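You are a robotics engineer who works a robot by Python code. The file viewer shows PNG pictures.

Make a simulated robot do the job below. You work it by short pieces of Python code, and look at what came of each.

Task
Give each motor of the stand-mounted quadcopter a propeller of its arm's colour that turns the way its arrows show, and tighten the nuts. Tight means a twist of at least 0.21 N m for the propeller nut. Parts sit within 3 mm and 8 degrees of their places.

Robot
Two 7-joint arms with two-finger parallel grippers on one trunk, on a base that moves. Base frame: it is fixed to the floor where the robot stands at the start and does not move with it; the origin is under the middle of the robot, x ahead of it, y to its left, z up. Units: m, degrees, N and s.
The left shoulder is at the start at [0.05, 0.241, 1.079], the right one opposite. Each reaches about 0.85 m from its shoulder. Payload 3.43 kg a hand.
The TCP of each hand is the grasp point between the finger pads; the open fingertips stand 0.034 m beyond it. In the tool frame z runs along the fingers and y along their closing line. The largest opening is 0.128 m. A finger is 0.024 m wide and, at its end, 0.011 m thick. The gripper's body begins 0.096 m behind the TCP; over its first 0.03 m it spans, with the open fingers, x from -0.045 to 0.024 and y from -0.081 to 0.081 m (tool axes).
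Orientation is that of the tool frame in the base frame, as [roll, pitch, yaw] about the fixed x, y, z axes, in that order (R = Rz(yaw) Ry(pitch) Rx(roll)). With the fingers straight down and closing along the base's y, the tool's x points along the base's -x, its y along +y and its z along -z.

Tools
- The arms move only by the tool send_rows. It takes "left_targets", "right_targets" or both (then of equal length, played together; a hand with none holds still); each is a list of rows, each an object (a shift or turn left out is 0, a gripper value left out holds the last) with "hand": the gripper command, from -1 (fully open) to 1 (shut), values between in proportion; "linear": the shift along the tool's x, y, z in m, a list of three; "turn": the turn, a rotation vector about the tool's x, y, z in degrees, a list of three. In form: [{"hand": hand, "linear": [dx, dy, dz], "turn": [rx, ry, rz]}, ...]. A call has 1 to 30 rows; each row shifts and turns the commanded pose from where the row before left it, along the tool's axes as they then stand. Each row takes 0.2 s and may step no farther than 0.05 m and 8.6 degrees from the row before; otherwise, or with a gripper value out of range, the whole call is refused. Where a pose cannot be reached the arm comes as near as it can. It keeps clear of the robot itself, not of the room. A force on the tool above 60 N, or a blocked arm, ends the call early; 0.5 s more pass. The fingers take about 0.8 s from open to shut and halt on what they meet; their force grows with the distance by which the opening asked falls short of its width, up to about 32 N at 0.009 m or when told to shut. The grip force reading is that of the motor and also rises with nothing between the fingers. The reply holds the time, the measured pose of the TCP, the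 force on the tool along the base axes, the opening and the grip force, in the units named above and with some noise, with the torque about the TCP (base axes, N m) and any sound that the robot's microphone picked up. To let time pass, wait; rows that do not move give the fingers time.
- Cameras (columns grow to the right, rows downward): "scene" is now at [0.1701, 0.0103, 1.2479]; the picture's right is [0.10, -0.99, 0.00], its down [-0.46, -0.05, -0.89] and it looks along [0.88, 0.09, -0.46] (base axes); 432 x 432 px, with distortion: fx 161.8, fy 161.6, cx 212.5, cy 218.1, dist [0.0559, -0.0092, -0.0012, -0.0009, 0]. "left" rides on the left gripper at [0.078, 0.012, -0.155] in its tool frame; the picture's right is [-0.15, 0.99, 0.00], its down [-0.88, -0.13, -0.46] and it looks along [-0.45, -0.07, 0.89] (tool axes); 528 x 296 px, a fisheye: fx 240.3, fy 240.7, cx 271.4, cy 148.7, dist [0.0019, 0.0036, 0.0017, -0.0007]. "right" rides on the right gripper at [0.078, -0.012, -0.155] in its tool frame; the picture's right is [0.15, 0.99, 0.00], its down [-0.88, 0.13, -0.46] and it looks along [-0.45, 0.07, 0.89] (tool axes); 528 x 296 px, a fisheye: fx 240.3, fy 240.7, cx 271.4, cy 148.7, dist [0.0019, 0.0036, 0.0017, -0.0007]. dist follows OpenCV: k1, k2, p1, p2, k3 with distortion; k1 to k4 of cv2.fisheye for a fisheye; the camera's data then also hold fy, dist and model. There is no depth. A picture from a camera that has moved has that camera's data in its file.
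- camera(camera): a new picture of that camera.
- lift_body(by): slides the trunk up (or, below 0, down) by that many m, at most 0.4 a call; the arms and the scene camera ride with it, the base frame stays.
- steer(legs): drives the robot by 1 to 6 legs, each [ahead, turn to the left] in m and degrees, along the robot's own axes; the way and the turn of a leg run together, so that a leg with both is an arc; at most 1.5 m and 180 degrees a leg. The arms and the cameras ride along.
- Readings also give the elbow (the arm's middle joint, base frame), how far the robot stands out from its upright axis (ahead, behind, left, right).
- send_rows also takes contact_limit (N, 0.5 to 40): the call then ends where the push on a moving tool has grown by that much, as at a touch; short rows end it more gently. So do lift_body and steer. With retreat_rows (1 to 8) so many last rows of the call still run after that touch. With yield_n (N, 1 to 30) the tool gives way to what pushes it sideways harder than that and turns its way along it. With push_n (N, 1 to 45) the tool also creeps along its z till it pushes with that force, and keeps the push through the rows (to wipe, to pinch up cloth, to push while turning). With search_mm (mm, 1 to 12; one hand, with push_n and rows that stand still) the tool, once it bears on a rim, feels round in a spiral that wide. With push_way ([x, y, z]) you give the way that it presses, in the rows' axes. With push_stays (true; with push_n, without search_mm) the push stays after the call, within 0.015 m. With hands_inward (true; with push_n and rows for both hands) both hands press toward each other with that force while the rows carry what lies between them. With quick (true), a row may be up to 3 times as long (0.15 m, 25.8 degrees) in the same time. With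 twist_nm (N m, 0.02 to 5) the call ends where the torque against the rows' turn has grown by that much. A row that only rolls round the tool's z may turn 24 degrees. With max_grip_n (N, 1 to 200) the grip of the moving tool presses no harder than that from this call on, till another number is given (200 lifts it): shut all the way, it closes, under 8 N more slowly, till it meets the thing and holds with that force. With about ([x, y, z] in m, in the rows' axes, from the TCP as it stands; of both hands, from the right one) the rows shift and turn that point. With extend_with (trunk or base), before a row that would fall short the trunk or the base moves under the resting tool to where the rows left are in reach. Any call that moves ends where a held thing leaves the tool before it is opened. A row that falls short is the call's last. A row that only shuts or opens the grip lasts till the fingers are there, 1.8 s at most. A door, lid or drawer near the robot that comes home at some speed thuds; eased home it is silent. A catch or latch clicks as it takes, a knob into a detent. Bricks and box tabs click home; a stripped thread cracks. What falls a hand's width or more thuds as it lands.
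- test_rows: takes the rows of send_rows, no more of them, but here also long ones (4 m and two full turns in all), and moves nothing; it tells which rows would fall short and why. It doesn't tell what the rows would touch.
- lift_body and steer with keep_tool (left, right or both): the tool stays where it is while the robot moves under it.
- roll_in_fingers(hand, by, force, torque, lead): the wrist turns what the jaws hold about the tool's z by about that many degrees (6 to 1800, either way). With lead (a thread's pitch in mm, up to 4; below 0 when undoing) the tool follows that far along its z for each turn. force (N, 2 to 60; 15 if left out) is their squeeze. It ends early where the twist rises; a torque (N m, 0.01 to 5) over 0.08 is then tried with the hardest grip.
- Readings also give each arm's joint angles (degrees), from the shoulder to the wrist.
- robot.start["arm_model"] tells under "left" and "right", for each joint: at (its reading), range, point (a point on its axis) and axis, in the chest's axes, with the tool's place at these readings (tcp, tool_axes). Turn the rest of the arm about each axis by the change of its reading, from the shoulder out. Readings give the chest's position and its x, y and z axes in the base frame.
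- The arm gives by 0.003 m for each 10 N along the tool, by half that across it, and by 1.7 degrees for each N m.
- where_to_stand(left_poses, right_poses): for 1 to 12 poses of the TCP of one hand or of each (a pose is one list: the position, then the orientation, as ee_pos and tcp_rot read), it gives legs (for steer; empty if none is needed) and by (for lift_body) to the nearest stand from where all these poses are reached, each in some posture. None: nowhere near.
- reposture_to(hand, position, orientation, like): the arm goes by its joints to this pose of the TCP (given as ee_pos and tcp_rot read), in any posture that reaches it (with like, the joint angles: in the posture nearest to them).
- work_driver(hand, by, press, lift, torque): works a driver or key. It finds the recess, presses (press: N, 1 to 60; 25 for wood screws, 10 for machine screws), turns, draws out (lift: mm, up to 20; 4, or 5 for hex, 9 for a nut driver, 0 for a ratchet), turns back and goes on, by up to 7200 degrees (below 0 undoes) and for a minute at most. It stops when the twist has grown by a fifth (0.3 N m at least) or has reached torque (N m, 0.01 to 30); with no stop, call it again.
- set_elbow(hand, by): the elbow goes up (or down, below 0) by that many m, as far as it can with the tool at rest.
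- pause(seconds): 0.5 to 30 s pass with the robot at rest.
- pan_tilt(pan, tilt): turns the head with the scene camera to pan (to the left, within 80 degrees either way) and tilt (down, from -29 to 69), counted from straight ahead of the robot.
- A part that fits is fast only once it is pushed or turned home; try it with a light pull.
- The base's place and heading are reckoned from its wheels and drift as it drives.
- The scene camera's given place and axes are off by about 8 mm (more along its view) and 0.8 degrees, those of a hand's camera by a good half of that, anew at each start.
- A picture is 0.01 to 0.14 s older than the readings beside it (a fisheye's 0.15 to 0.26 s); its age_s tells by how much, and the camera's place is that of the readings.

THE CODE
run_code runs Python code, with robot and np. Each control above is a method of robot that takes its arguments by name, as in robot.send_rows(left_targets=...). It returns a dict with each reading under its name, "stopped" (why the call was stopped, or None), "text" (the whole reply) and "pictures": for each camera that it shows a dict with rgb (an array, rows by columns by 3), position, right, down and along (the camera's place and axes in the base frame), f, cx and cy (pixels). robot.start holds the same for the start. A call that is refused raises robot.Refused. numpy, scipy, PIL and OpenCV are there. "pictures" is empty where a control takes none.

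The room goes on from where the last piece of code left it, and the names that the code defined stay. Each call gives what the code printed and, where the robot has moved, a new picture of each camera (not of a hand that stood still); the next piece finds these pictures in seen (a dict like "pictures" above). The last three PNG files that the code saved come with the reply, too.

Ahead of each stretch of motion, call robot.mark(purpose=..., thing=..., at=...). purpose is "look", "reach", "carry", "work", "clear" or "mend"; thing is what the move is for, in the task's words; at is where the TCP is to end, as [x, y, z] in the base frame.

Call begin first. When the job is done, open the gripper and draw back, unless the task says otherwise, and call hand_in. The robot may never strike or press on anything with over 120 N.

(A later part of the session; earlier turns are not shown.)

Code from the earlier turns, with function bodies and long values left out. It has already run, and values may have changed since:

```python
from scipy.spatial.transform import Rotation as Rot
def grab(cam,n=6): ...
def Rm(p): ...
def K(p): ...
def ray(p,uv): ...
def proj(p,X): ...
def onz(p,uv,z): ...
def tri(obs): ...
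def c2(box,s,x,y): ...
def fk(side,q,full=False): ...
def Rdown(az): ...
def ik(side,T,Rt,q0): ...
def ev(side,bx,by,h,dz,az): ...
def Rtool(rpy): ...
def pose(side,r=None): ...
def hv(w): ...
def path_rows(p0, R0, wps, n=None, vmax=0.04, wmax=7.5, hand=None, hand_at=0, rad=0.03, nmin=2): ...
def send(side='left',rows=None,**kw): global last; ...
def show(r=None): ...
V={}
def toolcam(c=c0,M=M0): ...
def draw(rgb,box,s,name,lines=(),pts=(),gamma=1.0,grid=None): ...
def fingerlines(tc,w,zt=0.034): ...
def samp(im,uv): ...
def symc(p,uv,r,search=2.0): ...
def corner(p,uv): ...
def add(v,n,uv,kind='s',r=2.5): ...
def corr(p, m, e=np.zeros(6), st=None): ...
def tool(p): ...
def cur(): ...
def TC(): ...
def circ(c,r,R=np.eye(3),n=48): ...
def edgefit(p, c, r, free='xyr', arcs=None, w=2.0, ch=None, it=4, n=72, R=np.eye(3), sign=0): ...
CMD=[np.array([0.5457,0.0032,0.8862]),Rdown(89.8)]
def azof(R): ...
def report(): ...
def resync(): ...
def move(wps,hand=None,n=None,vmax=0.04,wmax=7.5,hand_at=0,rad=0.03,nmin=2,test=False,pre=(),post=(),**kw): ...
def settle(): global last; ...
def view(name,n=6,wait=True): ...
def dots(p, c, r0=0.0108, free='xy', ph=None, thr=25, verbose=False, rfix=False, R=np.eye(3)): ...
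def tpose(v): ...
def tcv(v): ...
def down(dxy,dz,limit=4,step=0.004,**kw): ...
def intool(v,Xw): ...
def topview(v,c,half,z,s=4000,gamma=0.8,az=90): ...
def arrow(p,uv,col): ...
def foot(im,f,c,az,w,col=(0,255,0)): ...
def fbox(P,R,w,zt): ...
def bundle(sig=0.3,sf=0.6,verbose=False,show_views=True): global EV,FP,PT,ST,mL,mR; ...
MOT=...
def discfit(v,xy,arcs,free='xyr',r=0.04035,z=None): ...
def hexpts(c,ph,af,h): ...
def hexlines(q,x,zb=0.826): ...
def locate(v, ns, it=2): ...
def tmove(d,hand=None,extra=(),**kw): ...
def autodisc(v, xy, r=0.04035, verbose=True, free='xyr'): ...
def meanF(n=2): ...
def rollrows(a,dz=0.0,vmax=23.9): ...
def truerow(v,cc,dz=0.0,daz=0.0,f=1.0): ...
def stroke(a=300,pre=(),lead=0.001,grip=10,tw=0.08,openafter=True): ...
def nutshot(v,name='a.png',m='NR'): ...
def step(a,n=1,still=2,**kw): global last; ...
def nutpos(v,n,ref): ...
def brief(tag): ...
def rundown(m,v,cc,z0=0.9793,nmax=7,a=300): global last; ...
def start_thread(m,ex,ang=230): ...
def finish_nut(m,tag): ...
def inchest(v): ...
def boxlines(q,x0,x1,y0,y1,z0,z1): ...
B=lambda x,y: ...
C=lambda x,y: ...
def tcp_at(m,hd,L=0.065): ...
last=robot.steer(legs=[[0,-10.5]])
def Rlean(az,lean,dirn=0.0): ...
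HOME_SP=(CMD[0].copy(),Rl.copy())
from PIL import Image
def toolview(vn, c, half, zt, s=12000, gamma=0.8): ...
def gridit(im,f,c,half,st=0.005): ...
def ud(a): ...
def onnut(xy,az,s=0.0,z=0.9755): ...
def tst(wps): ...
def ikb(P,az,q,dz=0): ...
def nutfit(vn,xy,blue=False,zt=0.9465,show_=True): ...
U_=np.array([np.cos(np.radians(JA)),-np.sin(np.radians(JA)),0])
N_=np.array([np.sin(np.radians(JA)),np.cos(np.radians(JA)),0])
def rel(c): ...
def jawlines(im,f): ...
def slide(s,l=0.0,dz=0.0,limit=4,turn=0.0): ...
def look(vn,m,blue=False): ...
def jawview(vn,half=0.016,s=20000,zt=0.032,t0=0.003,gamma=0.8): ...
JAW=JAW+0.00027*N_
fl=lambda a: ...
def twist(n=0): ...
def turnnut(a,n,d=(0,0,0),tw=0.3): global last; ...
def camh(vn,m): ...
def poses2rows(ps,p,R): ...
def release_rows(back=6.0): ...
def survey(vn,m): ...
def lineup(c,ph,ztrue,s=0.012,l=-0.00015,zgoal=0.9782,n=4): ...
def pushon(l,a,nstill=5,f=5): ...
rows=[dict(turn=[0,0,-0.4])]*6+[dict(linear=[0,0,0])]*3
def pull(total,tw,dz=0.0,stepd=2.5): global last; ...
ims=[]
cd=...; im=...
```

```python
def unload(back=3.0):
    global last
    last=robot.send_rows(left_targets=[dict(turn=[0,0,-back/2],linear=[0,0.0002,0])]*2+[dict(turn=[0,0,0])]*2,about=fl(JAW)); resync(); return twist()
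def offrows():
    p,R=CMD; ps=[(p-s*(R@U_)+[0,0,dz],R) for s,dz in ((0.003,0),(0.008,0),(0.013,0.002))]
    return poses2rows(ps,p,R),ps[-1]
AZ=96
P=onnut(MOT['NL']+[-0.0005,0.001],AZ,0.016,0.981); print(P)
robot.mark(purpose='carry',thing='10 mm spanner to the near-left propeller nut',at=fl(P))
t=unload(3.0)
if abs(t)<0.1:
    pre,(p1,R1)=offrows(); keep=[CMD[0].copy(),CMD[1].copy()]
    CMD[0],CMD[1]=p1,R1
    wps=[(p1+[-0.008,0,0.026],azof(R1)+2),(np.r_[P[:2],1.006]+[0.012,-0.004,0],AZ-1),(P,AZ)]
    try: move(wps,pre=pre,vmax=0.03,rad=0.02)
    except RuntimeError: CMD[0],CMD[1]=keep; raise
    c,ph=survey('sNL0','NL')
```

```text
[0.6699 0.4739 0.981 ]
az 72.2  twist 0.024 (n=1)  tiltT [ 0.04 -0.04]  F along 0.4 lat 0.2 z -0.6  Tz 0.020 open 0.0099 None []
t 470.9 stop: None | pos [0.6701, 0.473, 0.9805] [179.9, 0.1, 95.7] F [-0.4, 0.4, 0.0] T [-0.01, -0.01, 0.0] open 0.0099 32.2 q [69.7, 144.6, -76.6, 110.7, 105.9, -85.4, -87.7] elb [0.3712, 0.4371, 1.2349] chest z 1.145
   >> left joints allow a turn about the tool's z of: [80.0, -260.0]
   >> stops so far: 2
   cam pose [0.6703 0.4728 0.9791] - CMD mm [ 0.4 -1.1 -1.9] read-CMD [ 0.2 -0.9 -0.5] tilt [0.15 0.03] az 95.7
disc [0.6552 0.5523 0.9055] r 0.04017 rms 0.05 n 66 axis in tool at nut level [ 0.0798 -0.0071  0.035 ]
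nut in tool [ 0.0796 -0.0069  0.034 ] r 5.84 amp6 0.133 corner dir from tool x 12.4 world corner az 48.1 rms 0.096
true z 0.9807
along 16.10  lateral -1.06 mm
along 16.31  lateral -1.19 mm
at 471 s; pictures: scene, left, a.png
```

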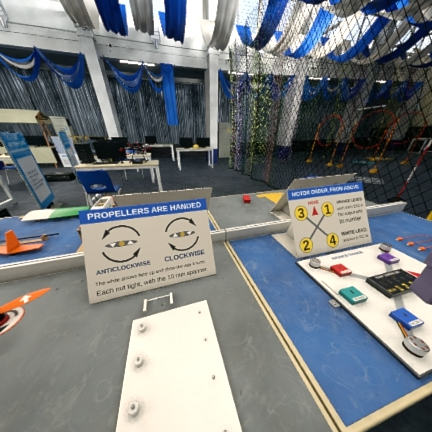

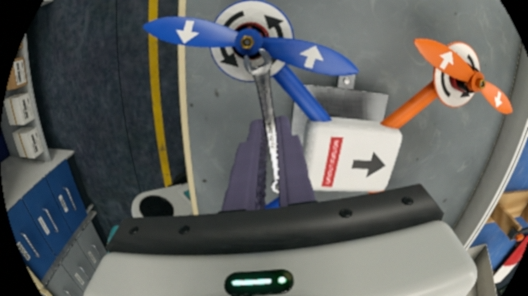

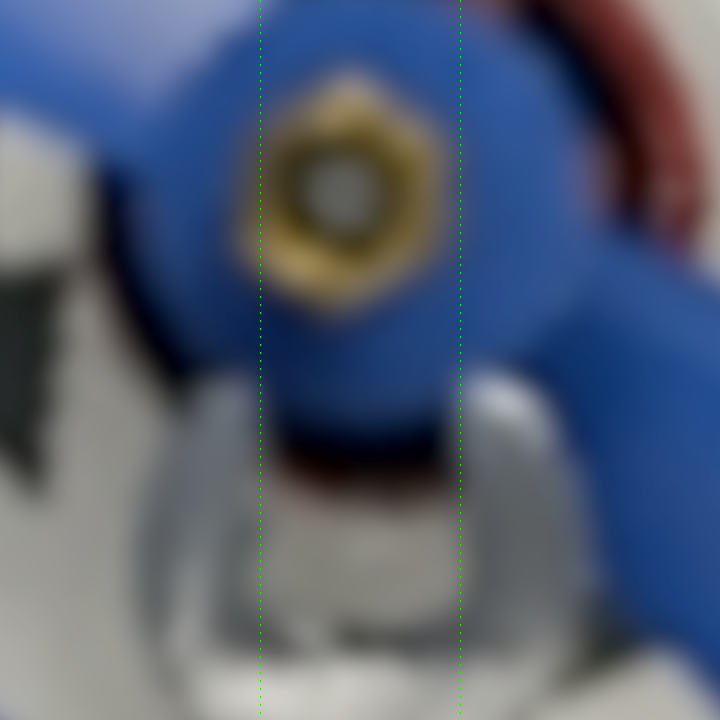

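```python
robot.mark(purpose='reach',thing='near-left propeller nut, with the spanner jaw',at=fl(onnut(MOT['NL'],93.5,0,0.979)))
lineup(c,ph+0.5,0.9807,s=0.0125,l=-0.0001,zgoal=0.9790)
c,ph=survey('sNL1','NL'); print(last['left_mean force'])
```

```text
turn 2.1 shift [ 3.2 -4.8  1.7]
t 472.6 stop: None | pos [0.6649, 0.4781, 0.9791] [179.8, 0.1, 93.9] F [0.1, -0.1, -1.0] T [0.0, 0.0, -0.01] open 0.0099 32.3 q [70.2, 145.4, -77.0, 110.6, 105.7, -85.6, -90.6] elb [0.3687, 0.4345, 1.2339] chest z 1.145
   >> left joints allow a turn about the tool's z of: [80.0, -260.0]
   >> stops so far: 2
   cam pose [0.6655 0.4758 0.9774] - CMD mm [ 0.7 -0.8 -1.9] read-CMD [ 0.1  1.5 -0.2] tilt [ 0.1  -0.08] az 93.9
disc [0.6551 0.5522 0.9055] r 0.03994 rms 0.07 n 82 axis in tool at nut level [ 0.076  -0.0048  0.0332]
nut in tool [ 0.0757 -0.0047  0.0322] r 5.91 amp6 0.134 corner dir from tool x 15.1 world corner az 49.0 rms 0.136
true z 0.9803
along 11.68  lateral 0.08 mm
along 12.02  lateral 0.06 mm
[-0.07, 0.0, -0.89]
at 473 s; pictures: scene, left, a.png
```

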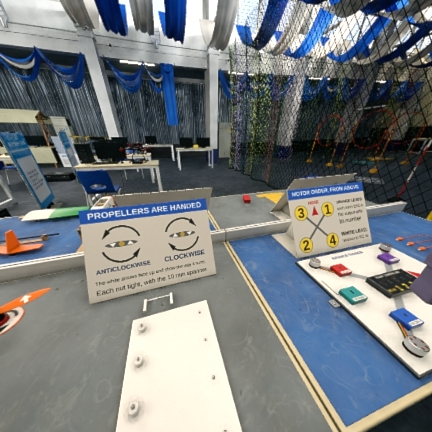

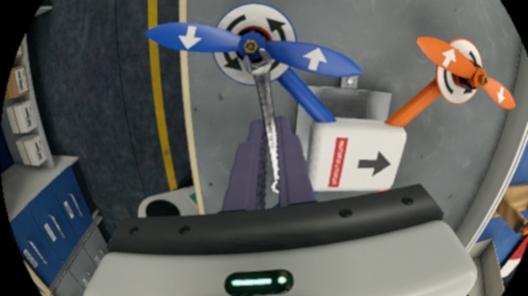

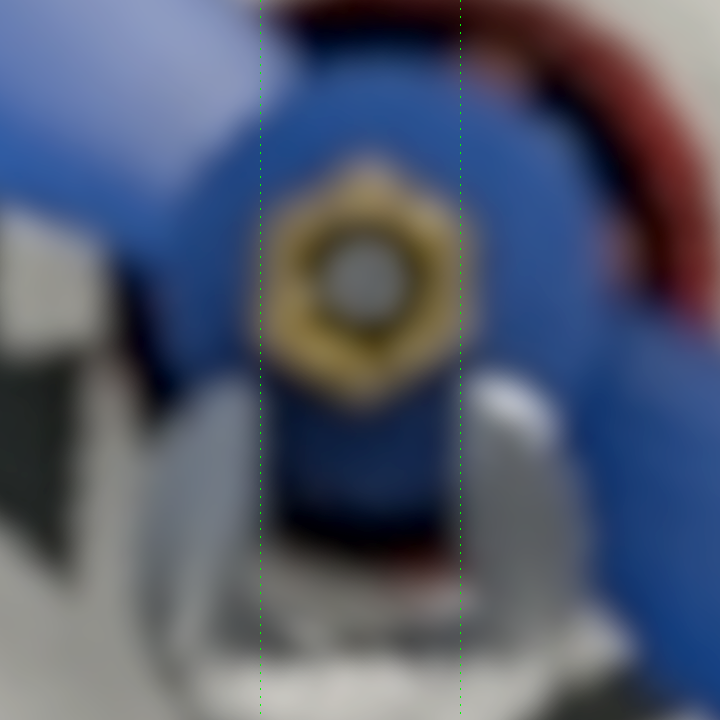

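```python
def pushrock(turns,l=0.0,f=6):
    rows=[dict(turn=[0,0,float(a)],linear=fl((l/2*N_) if i<2 else 0*N_)) for i,a in enumerate(turns)]
    send('left',rows,push_n=f,push_way=fl(U_),about=fl(JAW+0.004*U_)); resync()
def check(vn,m):
    v=view(vn,n=20,wait=False); cd,r=autodisc(vn,MOT[m]); s,l=rel(intool(vn,[cd[0],cd[1],0.9445])); print('true z',round(camh(vn,m),4))
    im,g=jawview(vn,t0=0); Image.fromarray(((im/255.)**0.8*255).astype(np.uint8)).save('a.png'); return s,l
robot.mark(purpose='work',thing='spanner jaw onto the near-left propeller nut',at=fl(onnut(MOT['NL'],94,0,0.979)))
pushrock([-0.3,-0.3,-0.3,-0.3,0,0,0,0],l=0.0001)
twist(); s,l=check('sNL2','NL')
```

```text
t 475.1 stop: None | pos [0.6627, 0.49, 0.9793] [179.8, 0.5, 94.7] F [2.4, -5.6, 0.2] T [-0.13, -0.07, -0.06] open 0.0099 32.0 q [70.6, 145.6, -77.9, 108.1, 105.9, -85.8, -92.6] elb [0.3647, 0.4353, 1.2325] chest z 1.145
   >> left joints allow a turn about the tool's z of: [80.0, -260.0]
   >> stops so far: 2
az 94.7  twist -0.024 (n=1)  tiltT [-0.04 -0.04]  F along -2.5 lat -0.0 z -0.1  Tz -0.060 open 0.0099 None []
disc [0.6556 0.5529 0.9055] r 0.04006 rms 0.06 n 84 axis in tool at nut level [ 0.0641 -0.0017  0.0331]
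along -0.24  lateral -0.02 mm
true z 0.98
at 475 s; pictures: scene, left, a.png
```

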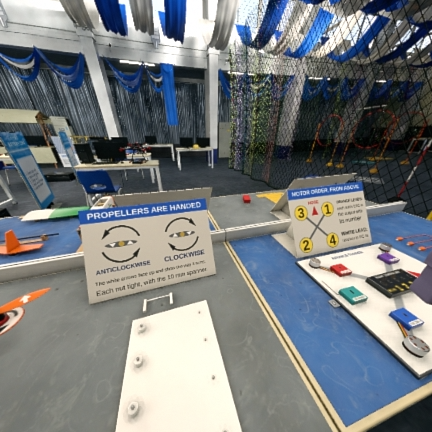

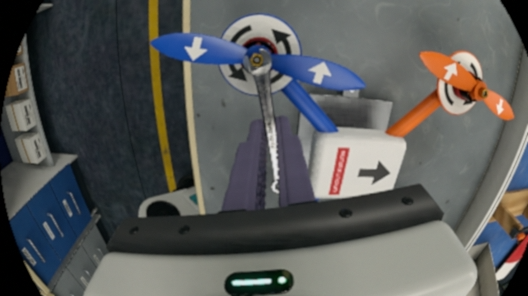

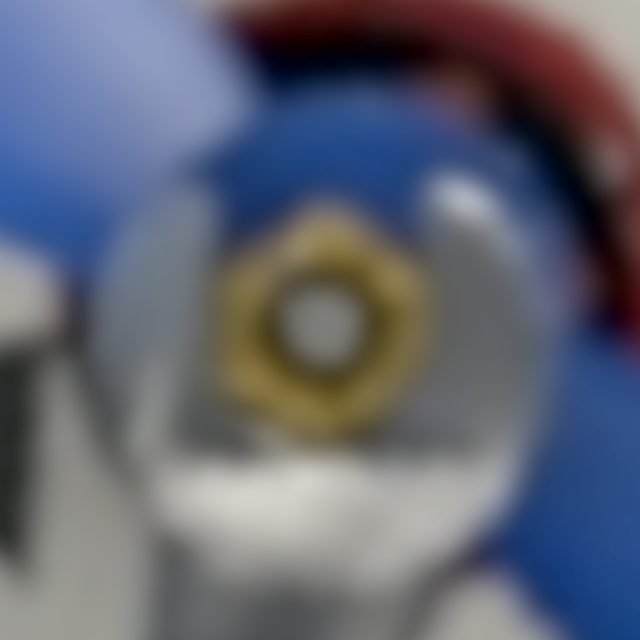

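```python
def arctest(total,n=12):
    p,R=CMD; c=p+R@JAW; ps=[]
    for a in np.linspace(0,total,n+1)[1:]:
        R2=R@Rot.from_rotvec([0,0,np.radians(a)]).as_matrix(); ps.append((c-R2@JAW,R2))
    return robot.test_rows(left_targets=poses2rows(ps,p,R))['text']
def pull(total,tw,dz=0.0,stepd=2.5):
    global last
    tt=arctest(total); print(tt)
    if 'every row is in reach' not in tt: raise RuntimeError('reach')
    n=int(round(total/stepd)); rows=[]
    for i in range(n):
        d=np.array([0,-0.0006/n,0])+(np.array([0,0,dz]) if i==0 else 0)
        rows.append(dict(turn=[0,0,total/n],linear=fl(d)))
    rows+=[dict(turn=[0,0,0])]*3
    last=robot.send_rows(left_targets=rows,about=fl(JAW),twist_nm=tw); resync(); return twist()
def after(v0,v1,m):
    check(v1,m); ims=[]
    for vn in (v0,v1):
        cd,r=autodisc(vn,MOT[m],verbose=False); im,f=topview(vn,cd,0.018,0.945,s=16000); ims.append(im)
    Image.fromarray(np.hstack(ims)).save('a.png')
robot.mark(purpose='work',thing='tighten the near-left propeller nut with the spanner',at=fl(onnut(MOT['NL'],70,0,0.979)))
t=pull(32,0.35,dz=0.0005)
after('sNL2','sNL3','NL')
```

```text
every row is in reach
az 69.6  twist 0.591 (n=1)  tiltT [ 0.09 -0.01]  F along -2.4 lat 4.2 z -1.1  Tz 0.290 open 0.0100 stopped in row 13 (left hand): the torque grew by the amount asked; the commanded pose is now the measured one ['stopped in row 13 (left hand): the torque grew by the amount asked; the commanded pose is now the measured one']
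disc [0.6546 0.5523 0.9055] r 0.04024 rms 0.1 n 76 axis in tool at nut level [ 0.0637 -0.0028  0.0326]
along -0.32  lateral -1.17 mm
true z 0.9785
at 478 s; pictures: scene, left, a.png
```

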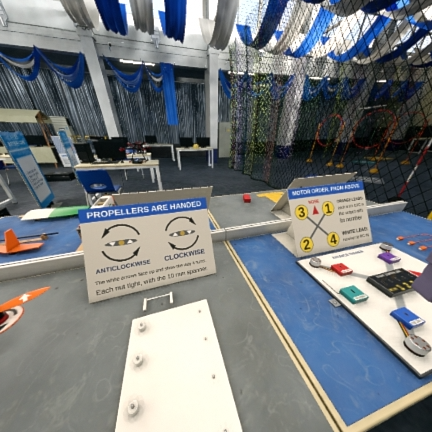

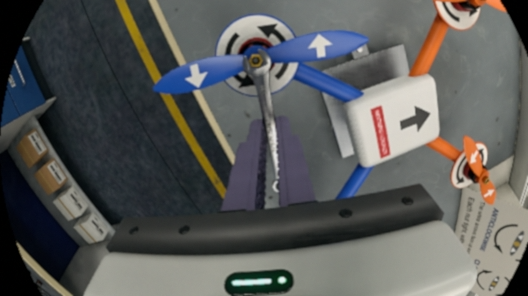

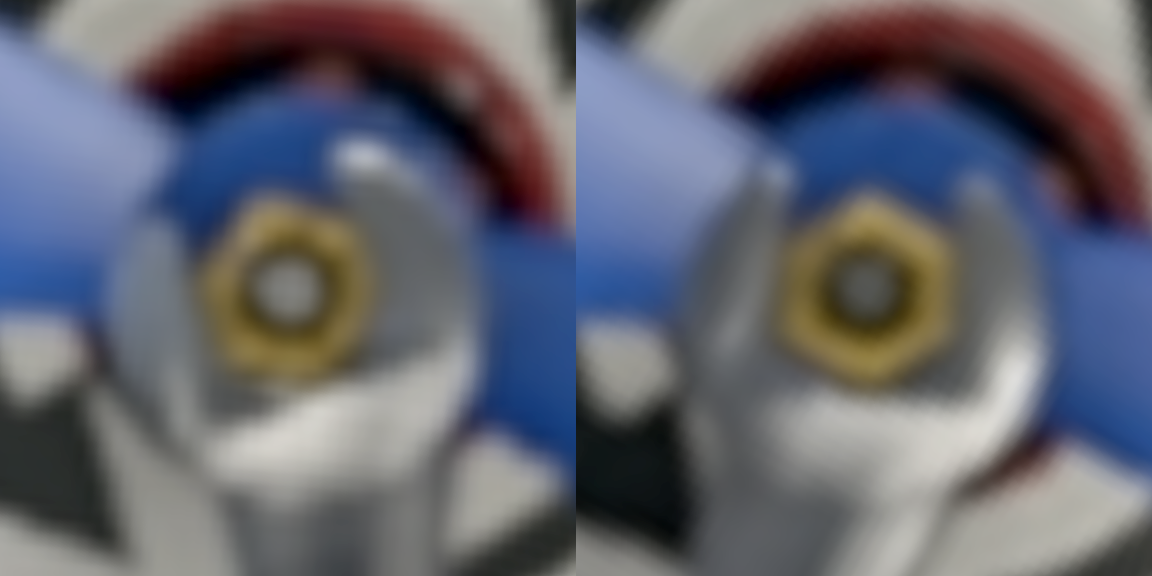

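```python
AZ=199
P=onnut(MOT['NR']+[-0.0008,0.0008],AZ,0.016,0.981); print(P)
robot.mark(purpose='carry',thing='10 mm spanner to the near-right propeller nut',at=fl(P))
t=unload(4.0)
if abs(t)<0.1:
    pre,(p1,R1)=offrows(); keep=[CMD[0].copy(),CMD[1].copy()]
    CMD[0],CMD[1]=p1,R1
    wps=[(p1+[0.003,-0.006,0.028],azof(R1)+6),(np.r_[(p1[:2]+P[:2])/2+[0.02,0],1.012],137),(np.r_[P[:2],1.006]+[0.002,0.005,0],AZ-5),(P,AZ)]
    try: move(wps,pre=pre,vmax=0.03,wmax=7.8,rad=0.02)
    except RuntimeError: CMD[0],CMD[1]=keep; raise
    c,ph=survey('sNR0','NR')
```

```text
[0.6987 0.3355 0.981 ]
az 73.2  twist 0.043 (n=1)  tiltT [0.06 0.01]  F along -2.7 lat 0.7 z -1.0  Tz -0.040 open 0.0099 None []
t 483.8 stop: None | pos [0.6979, 0.3348, 0.9779] [179.9, 0.1, -161.1] F [0.4, -0.9, 0.3] T [-0.02, 0.02, 0.03] open 0.0099 32.3 q [74.7, 133.3, -67.9, 129.9, 104.7, -91.5, 46.8] elb [0.4213, 0.459, 1.2011] chest z 1.1406
   >> left joints allow a turn about the tool's z of: [220.0, -130.0]
   >> stops so far: 2
   cam pose [0.699  0.3344 0.9785] - CMD mm [ 0.4 -1.1 -2.5] read-CMD [-0.8 -0.7 -3.1] tilt [0.18 0.18] az 199.0
disc [0.6263 0.3045 0.9055] r 0.0404 rms 0.08 n 80 axis in tool at nut level [ 0.0784 -0.0056  0.0341]
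nut in tool [ 0.0782 -0.0054  0.0331] r 5.88 amp6 0.122 corner dir from tool x 14.4 world corner az 33.3 rms 0.067
true z 0.9785
along 14.27  lateral 0.05 mm
along 14.52  lateral -0.07 mm
at 484 s; pictures: scene, left, a.png
```

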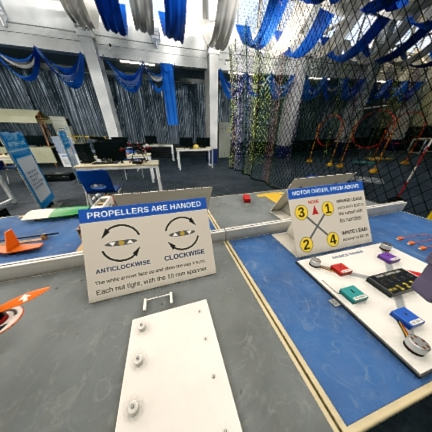

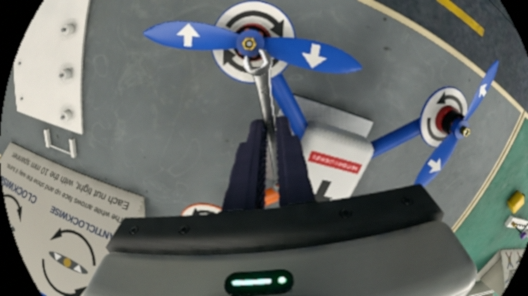

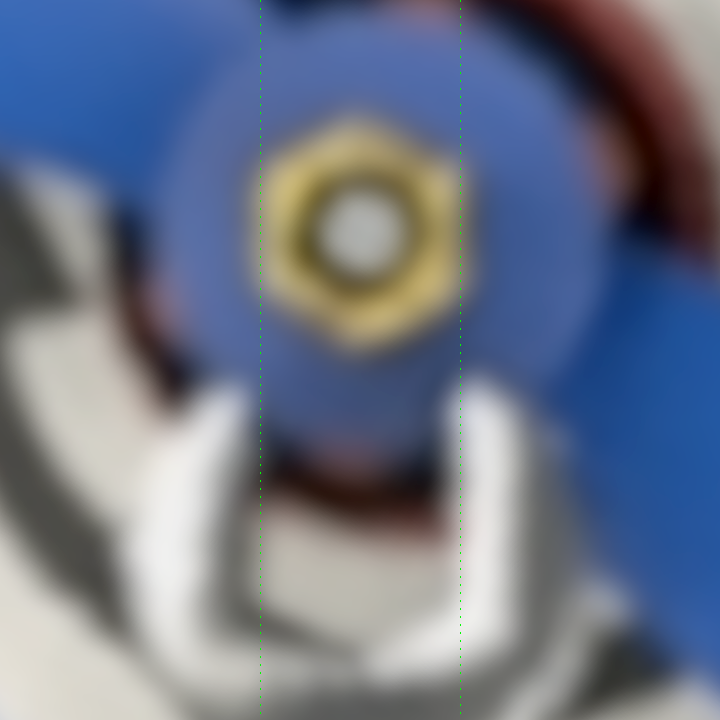

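```python
robot.mark(purpose='work',thing='spanner jaw onto the near-right propeller nut',at=fl(onnut(MOT['NR'],199,0,0.979)))
pushrock([0,0,-0.3,-0.3,-0.2,0,0,0,0],l=0.0002)
twist(); s,l=check('sNR1','NR')
```

```text
t 486.6 stop: None | pos [0.6859, 0.3263, 0.9787] [179.7, 0.3, -160.3] F [0.6, 0.9, 0.4] T [0.03, 0.04, -0.11] open 0.0099 31.6 q [75.0, 135.3, -67.4, 133.0, 105.5, -91.3, 48.9] elb [0.4139, 0.4546, 1.2007] chest z 1.1406
   >> left joints allow a turn about the tool's z of: [220.0, -130.0]
   >> stops so far: 2
az -160.3  twist -0.082 (n=1)  tiltT [0.01 0.06]  F along -0.3 lat 0.4 z -0.3  Tz -0.110 open 0.0099 None []
disc [0.6261 0.3037 0.9055] r 0.04009 rms 0.07 n 90 axis in tool at nut level [ 0.0643 -0.0015  0.0325]
along -0.14  lateral 0.17 mm
true z 0.979
at 487 s; pictures: scene, left, a.png
```

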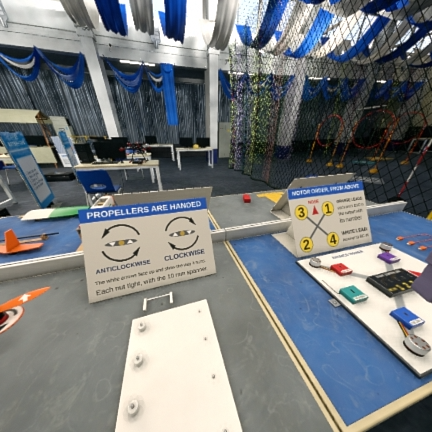

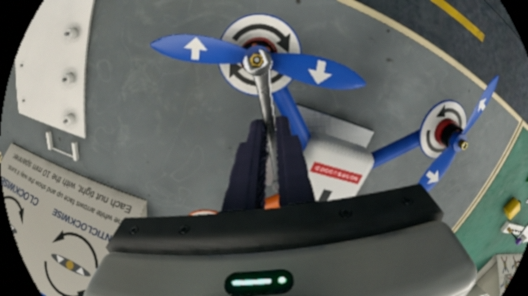

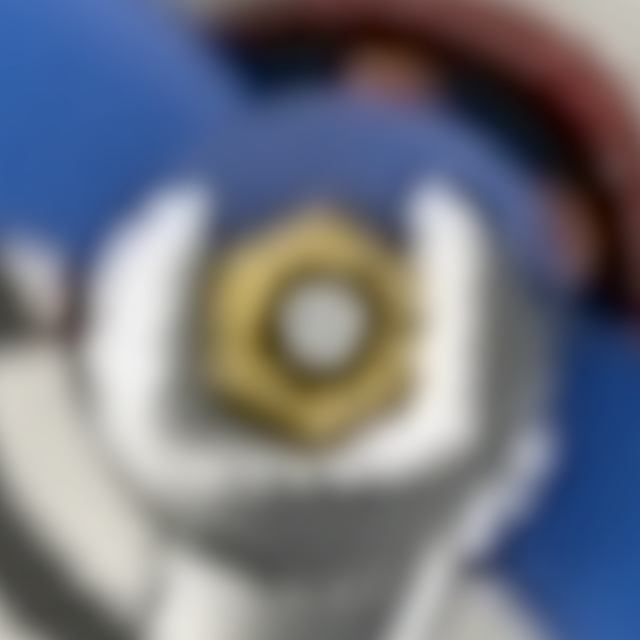

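```python
robot.mark(purpose='work',thing='tighten the near-right propeller nut with the spanner',at=fl(onnut(MOT['NR'],186,0,0.979)))
t=pull(18,0.28,stepd=1.5)
after('sNR1','sNR2','NR')
```

```text
every row is in reach
az -177.9  twist 0.285 (n=1)  tiltT [0.03 0.04]  F along 0.2 lat 3.5 z -0.9  Tz 0.070 open 0.0099 None []
disc [0.6266 0.304  0.9055] r 0.04012 rms 0.09 n 86 axis in tool at nut level [ 0.064  -0.0019  0.0329]
along -0.32  lateral -0.21 mm
true z 0.9791
at 490 s; pictures: scene, left, a.png
```

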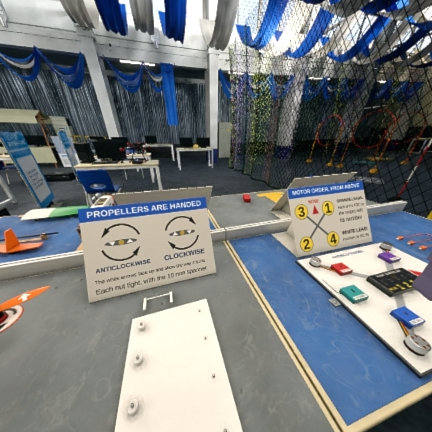

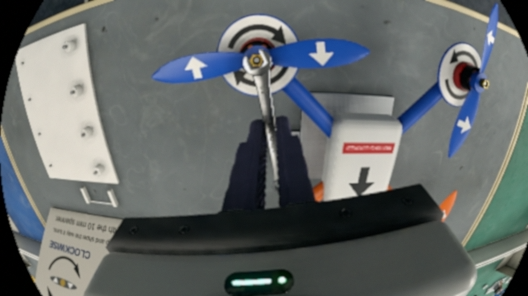

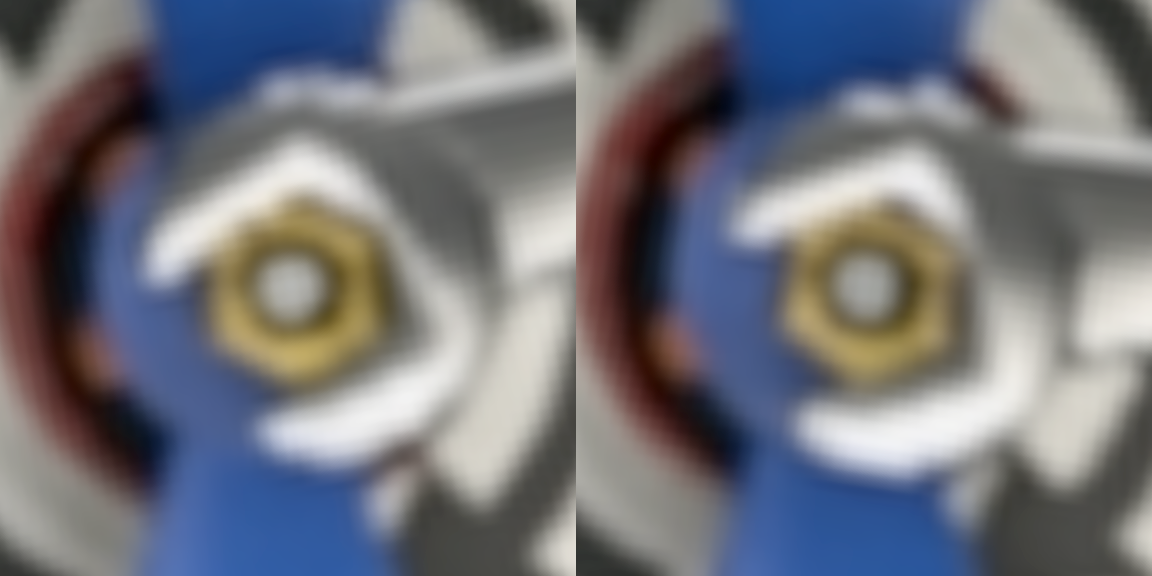

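```python
t=turnnut(3.5,3,tw=0.15)
after('sNR1','sNR3','NR')
```

```text
az 178.6  twist 0.372 (n=1)  tiltT [-0.02  0.01]  F along -1.0 lat 2.8 z 0.6  Tz 0.180 open 0.0099 None []
disc [0.6258 0.3038 0.9055] r 0.04022 rms 0.08 n 87 axis in tool at nut level [ 0.064  -0.002   0.0332]
along -0.26  lateral -0.31 mm
true z 0.9789
at 492 s; pictures: scene, left, a.png
```

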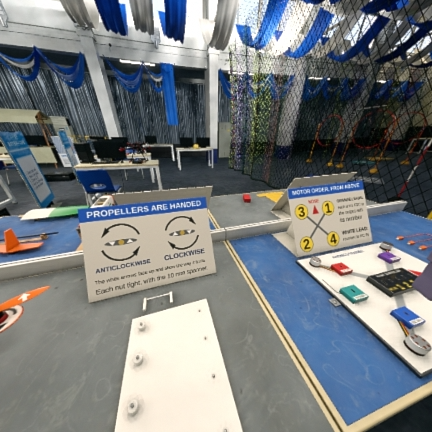

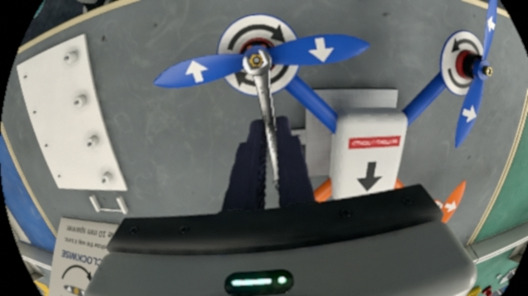

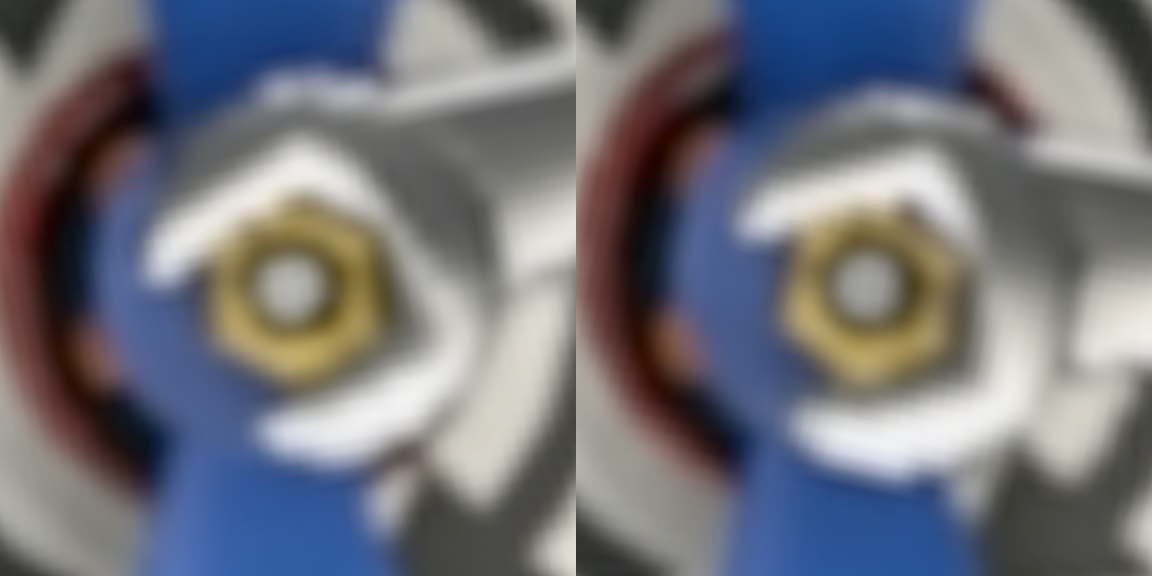

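```python
robot.mark(purpose='carry',thing='10 mm spanner back to its place on the table',at=fl(HOME_SP[0]))
t=unload(3.2)
if abs(t)<0.1:
    pre,(p1,R1)=offrows(); keep=[CMD[0].copy(),CMD[1].copy()]
    CMD[0],CMD[1]=p1,R1
    Pv=np.r_[MOT['FR']+[0.0003,0.001]-0.084*ud(150)[:2],1.003]
    wps=[(p1+[0.012,-0.002,0.028],azof(R1)%360-1),(Pv,150)]
    try: move(wps,pre=pre,vmax=0.035,rad=0.03)
    except RuntimeError: CMD[0],CMD[1]=keep; raise
    c,ph=survey('sFR6','FR')
    cd,r=autodisc('sFR6',MOT['FR'],verbose=False); im,f=topview('sFR6',cd,0.018,0.945,s=16000); Image.fromarray(im).save('a.png')
```

```text
az -178.4  twist -0.030 (n=1)  tiltT [-0.03  0.01]  F along -0.1 lat 0.1 z -0.5  Tz -0.040 open 0.0099 None []
t 496.0 stop: None | pos [0.946, 0.2339, 1.0032] [179.8, -0.2, 149.9] F [0.0, -0.2, -0.9] T [0.03, 0.03, 0.02] open 0.0099 31.8 q [71.5, 73.7, -47.3, 80.9, 80.2, -113.8, 2.2] elb [0.7062, 0.3633, 1.125] chest z 1.1409
   >> left joints allow a turn about the tool's z of: [170.0, -170.0]
   >> stops so far: 2
   cam pose [0.9472 0.2333 1.0024] - CMD mm [-0.4  0.8 -0.6] read-CMD [-1.5  1.4  0.2] tilt [-0.16  0.25] az 150.0
disc [0.874  0.275  0.9055] r 0.04059 rms 0.15 n 81 axis in tool at nut level [ 0.0839 -0.0004  0.0577]
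nut in tool [ 0.0838 -0.0003  0.0567] r 5.61 amp6 0.152 corner dir from tool x 13.1 world corner az 43.1 rms 0.092
true z 1.0024
along 18.41  lateral 6.45 mm
along 18.56  lateral 6.35 mm
at 497 s; pictures: scene, left, a.png
```

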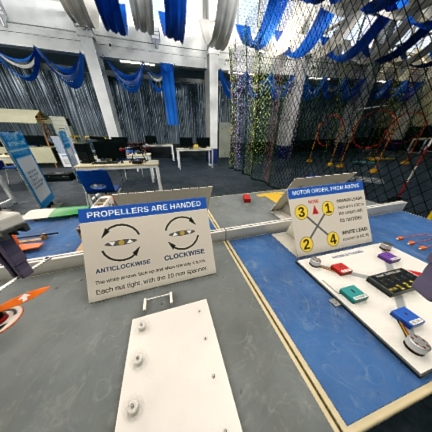

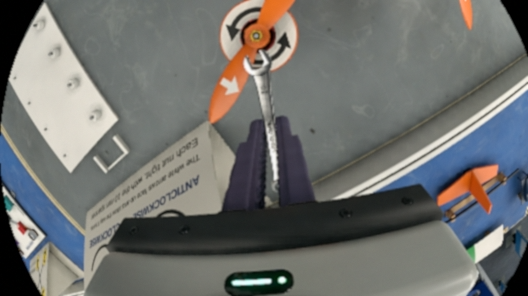

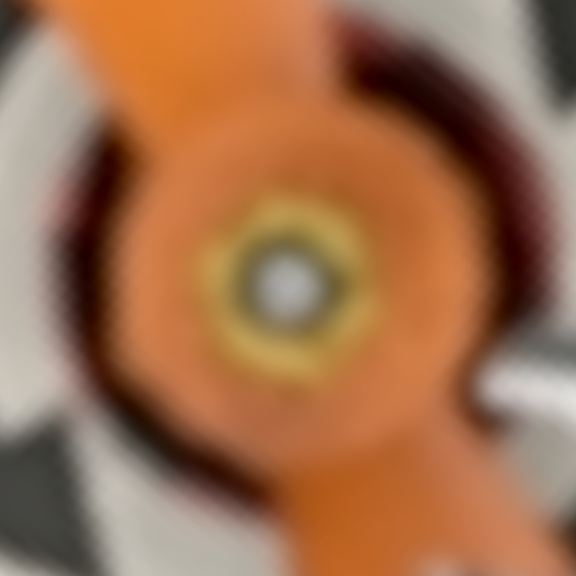

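```python
RH=Rlean(84.3,3,-5.7); PH=HOME_SP[0]+[-0.002,0.001,0]
robot.mark(purpose='carry',thing='10 mm spanner back to its place on the table',at=fl(PH))
move([((1.03,0.24,0.985),Rlean(108,2,-5.7)),((PH[0]-0.004,PH[1],0.91),RH),((PH[0],PH[1],0.864),RH)],vmax=0.03,rad=0.04)
down((0,0),0.0125,limit=2.5,step=0.0025)
v=view('sH0',n=8); print(last['left_mean force'],last['left_wrist_torque'],last['left_ee_pos'])
```

```text
t 499.5 stop: None | pos [1.0781, 0.2389, 0.8637] [177.3, 0.0, 84.2] F [0.5, -0.2, 0.1] T [-0.01, -0.01, 0.01] open 0.0099 32.2 q [76.2, 49.7, -58.1, 28.9, 67.0, -89.4, -90.2] elb [0.7646, 0.2523, 1.0949] chest z 1.136
   >> left joints allow a turn about the tool's z of: [80.0, -260.0]
   >> stops so far: 2
   cam pose [1.0793 0.2397 0.8631] - CMD mm [ 2.2  0.6 -0.9] read-CMD [ 1.1 -0.2 -0.3] tilt [ 2.71 -0.19] az 84.4
t 500.9 stop: stopped in row 5 (left hand): the force on the tool changed by as much as was asked; the commanded pose now lies on the row's line, as far along as the tool got | pos [1.0765, 0.2388, 0.8569] [177.3, 0.1, 84.4] F [-0.5, -0.8, -0.7] T [-0.05, 0.04, 0.02] open 0.0099 32.2 q [75.0, 49.8, -57.8, 29.4, 67.3, -88.7, -89.8] elb [0.7621, 0.2496, 1.0922] chest z 1.136
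   >> left joints allow a turn about the tool's z of: [80.0, -260.0]
   >> stops so far: 2
   >> stopped in row 5 (left hand): the force on the tool changed by as much as was asked; the commanded pose now lies on the row's line, as far along as the tool got
   cam pose [1.0768 0.2382 0.8558] - CMD mm [-0.2 -0.9  4.3] read-CMD [-0.5 -0.3  5.4] tilt [ 2.77 -0.27] az 84.4
[0.06, -0.22, 0.24] [-0.05, 0.01, 0.0] [1.0766, 0.2388, 0.8569]
at 501 s; pictures: scene, left
```

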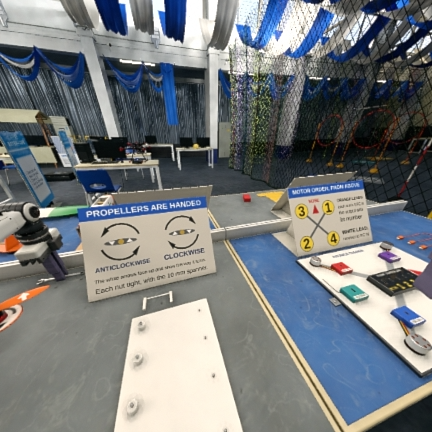

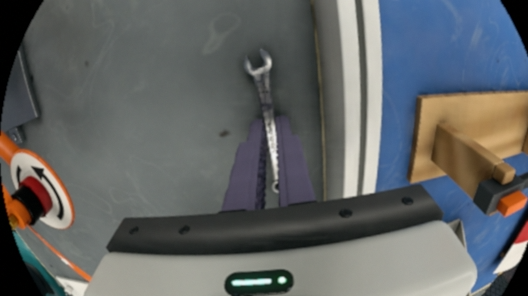

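```python
resync()
PE=np.array([0.86,0.40,1.12]); RE=Rlean(84.3,18,30)
robot.mark(purpose='clear',thing='10 mm spanner and the quadcopter',at=fl(PE))
p0=CMD[0].copy()
wps=[((p0[0]-0.005,p0[1],0.905),RH),((1.02,0.28,1.03),Rlean(84.3,9,15)),(PE,RE)]
rows=move(wps,vmax=0.035,rad=0.05,test=True)
if 'every row is in reach' in robot.test_rows(left_targets=rows)['text']:
    send('left',[dict(hand=hv(0.026))])
    if last['left_opening']>0.02:
        move(wps,vmax=0.035,rad=0.05,hand=-1,hand_at=6)
        v=view('end',n=12)
        Image.fromarray(v['rgb']).resize((1056,592),Image.LANCZOS).save('w0.png')
```

```text
14 every row is in reach
t 501.9 stop: None | pos [1.0765, 0.2389, 0.8569] [177.3, 0.1, 84.4] F [-0.9, -0.1, 0.5] T [-0.02, 0.0, -0.02] open 0.0257 0.0 q [75.0, 49.8, -57.8, 29.3, 67.3, -88.7, -89.9] elb [0.7621, 0.2496, 1.0922] chest z 1.136
   >> left joints allow a turn about the tool's z of: [80.0, -260.0]
   >> stops so far: 2
t 505.2 stop: None | pos [0.8596, 0.4018, 1.1184] [164.9, -10.4, 85.6] F [-0.3, 0.4, 0.5] T [0.01, 0.01, -0.01] open 0.1277 0.0 q [81.7, 104.9, -46.4, 97.7, 81.9, -113.2, -78.4] elb [0.5682, 0.4513, 1.1727] chest z 1.146
   >> left joints allow a turn about the tool's z of: [90.0, -250.0]
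   >> stops so far: 2
   cam pose [0.8608 0.4012 1.1185] - CMD mm [ 0.8  1.2 -1.5] read-CMD [-0.4  1.8 -1.6] tilt [15.61  8.79] az 85.6
at 506 s; pictures: scene, left, w0.png
```

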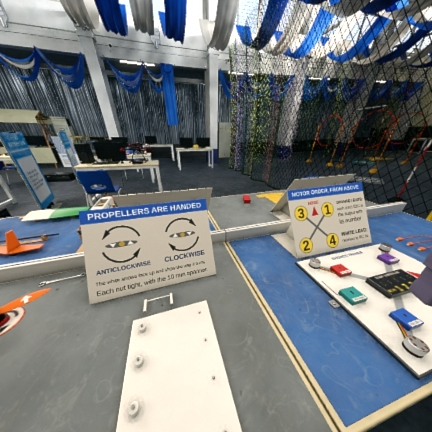

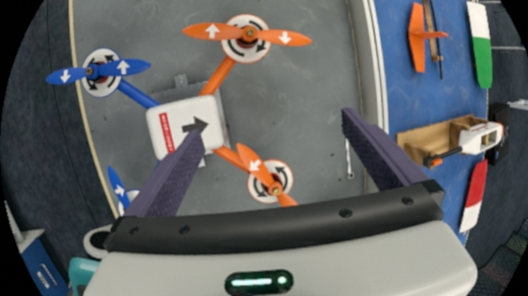

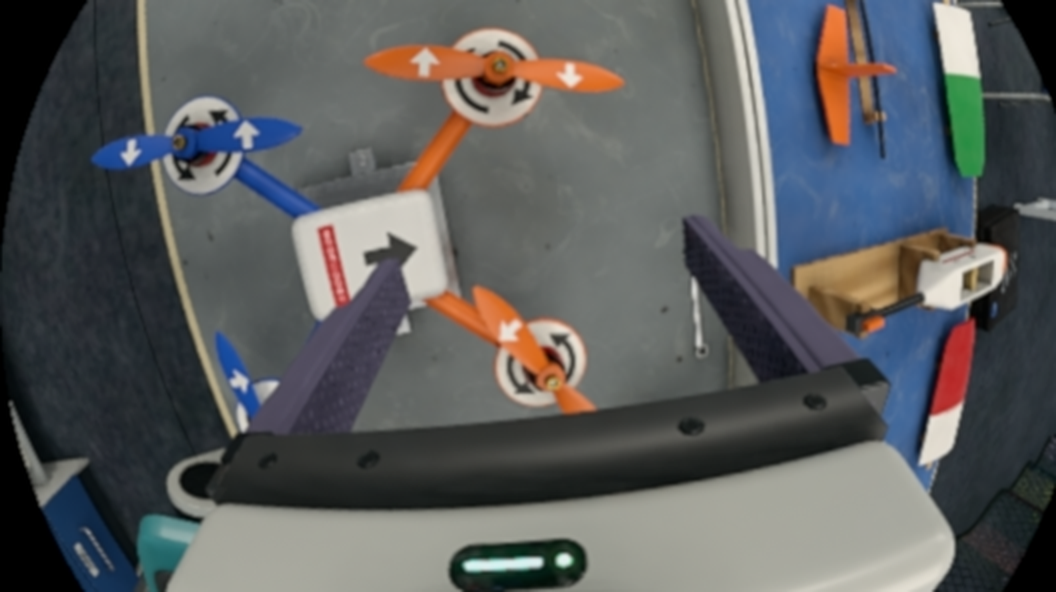

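```python
q=corr(V['end'],mL)
print('ring',onz(q,[350.5,175.6],0.823),'handle',onz(q,[347.3,142],0.823))
im,f=topview('end',(0.86,0.38),0.32,0.93,s=1400); Image.fromarray(im).save('a.png')
print(last['left_opening'],last['right_opening'],last['left_ee_pos'],last['right_ee_pos'])
```

```text
ring [1.0737 0.1764 0.823 ] handle [1.0799 0.2624 0.823 ]
0.1277 0.1281 [0.8591, 0.4021, 1.1184] [0.449, -0.4565, 1.158]
at 506 s; pictures: a.png
```

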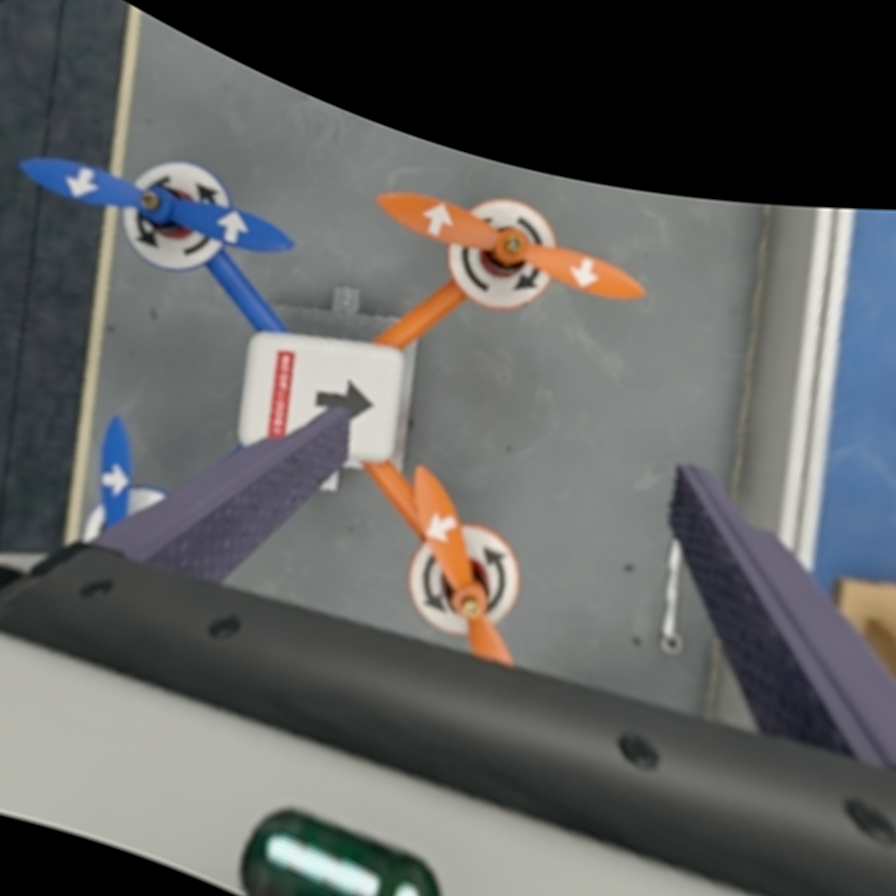

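Request:
hand_in()

```text
Handed in.
```

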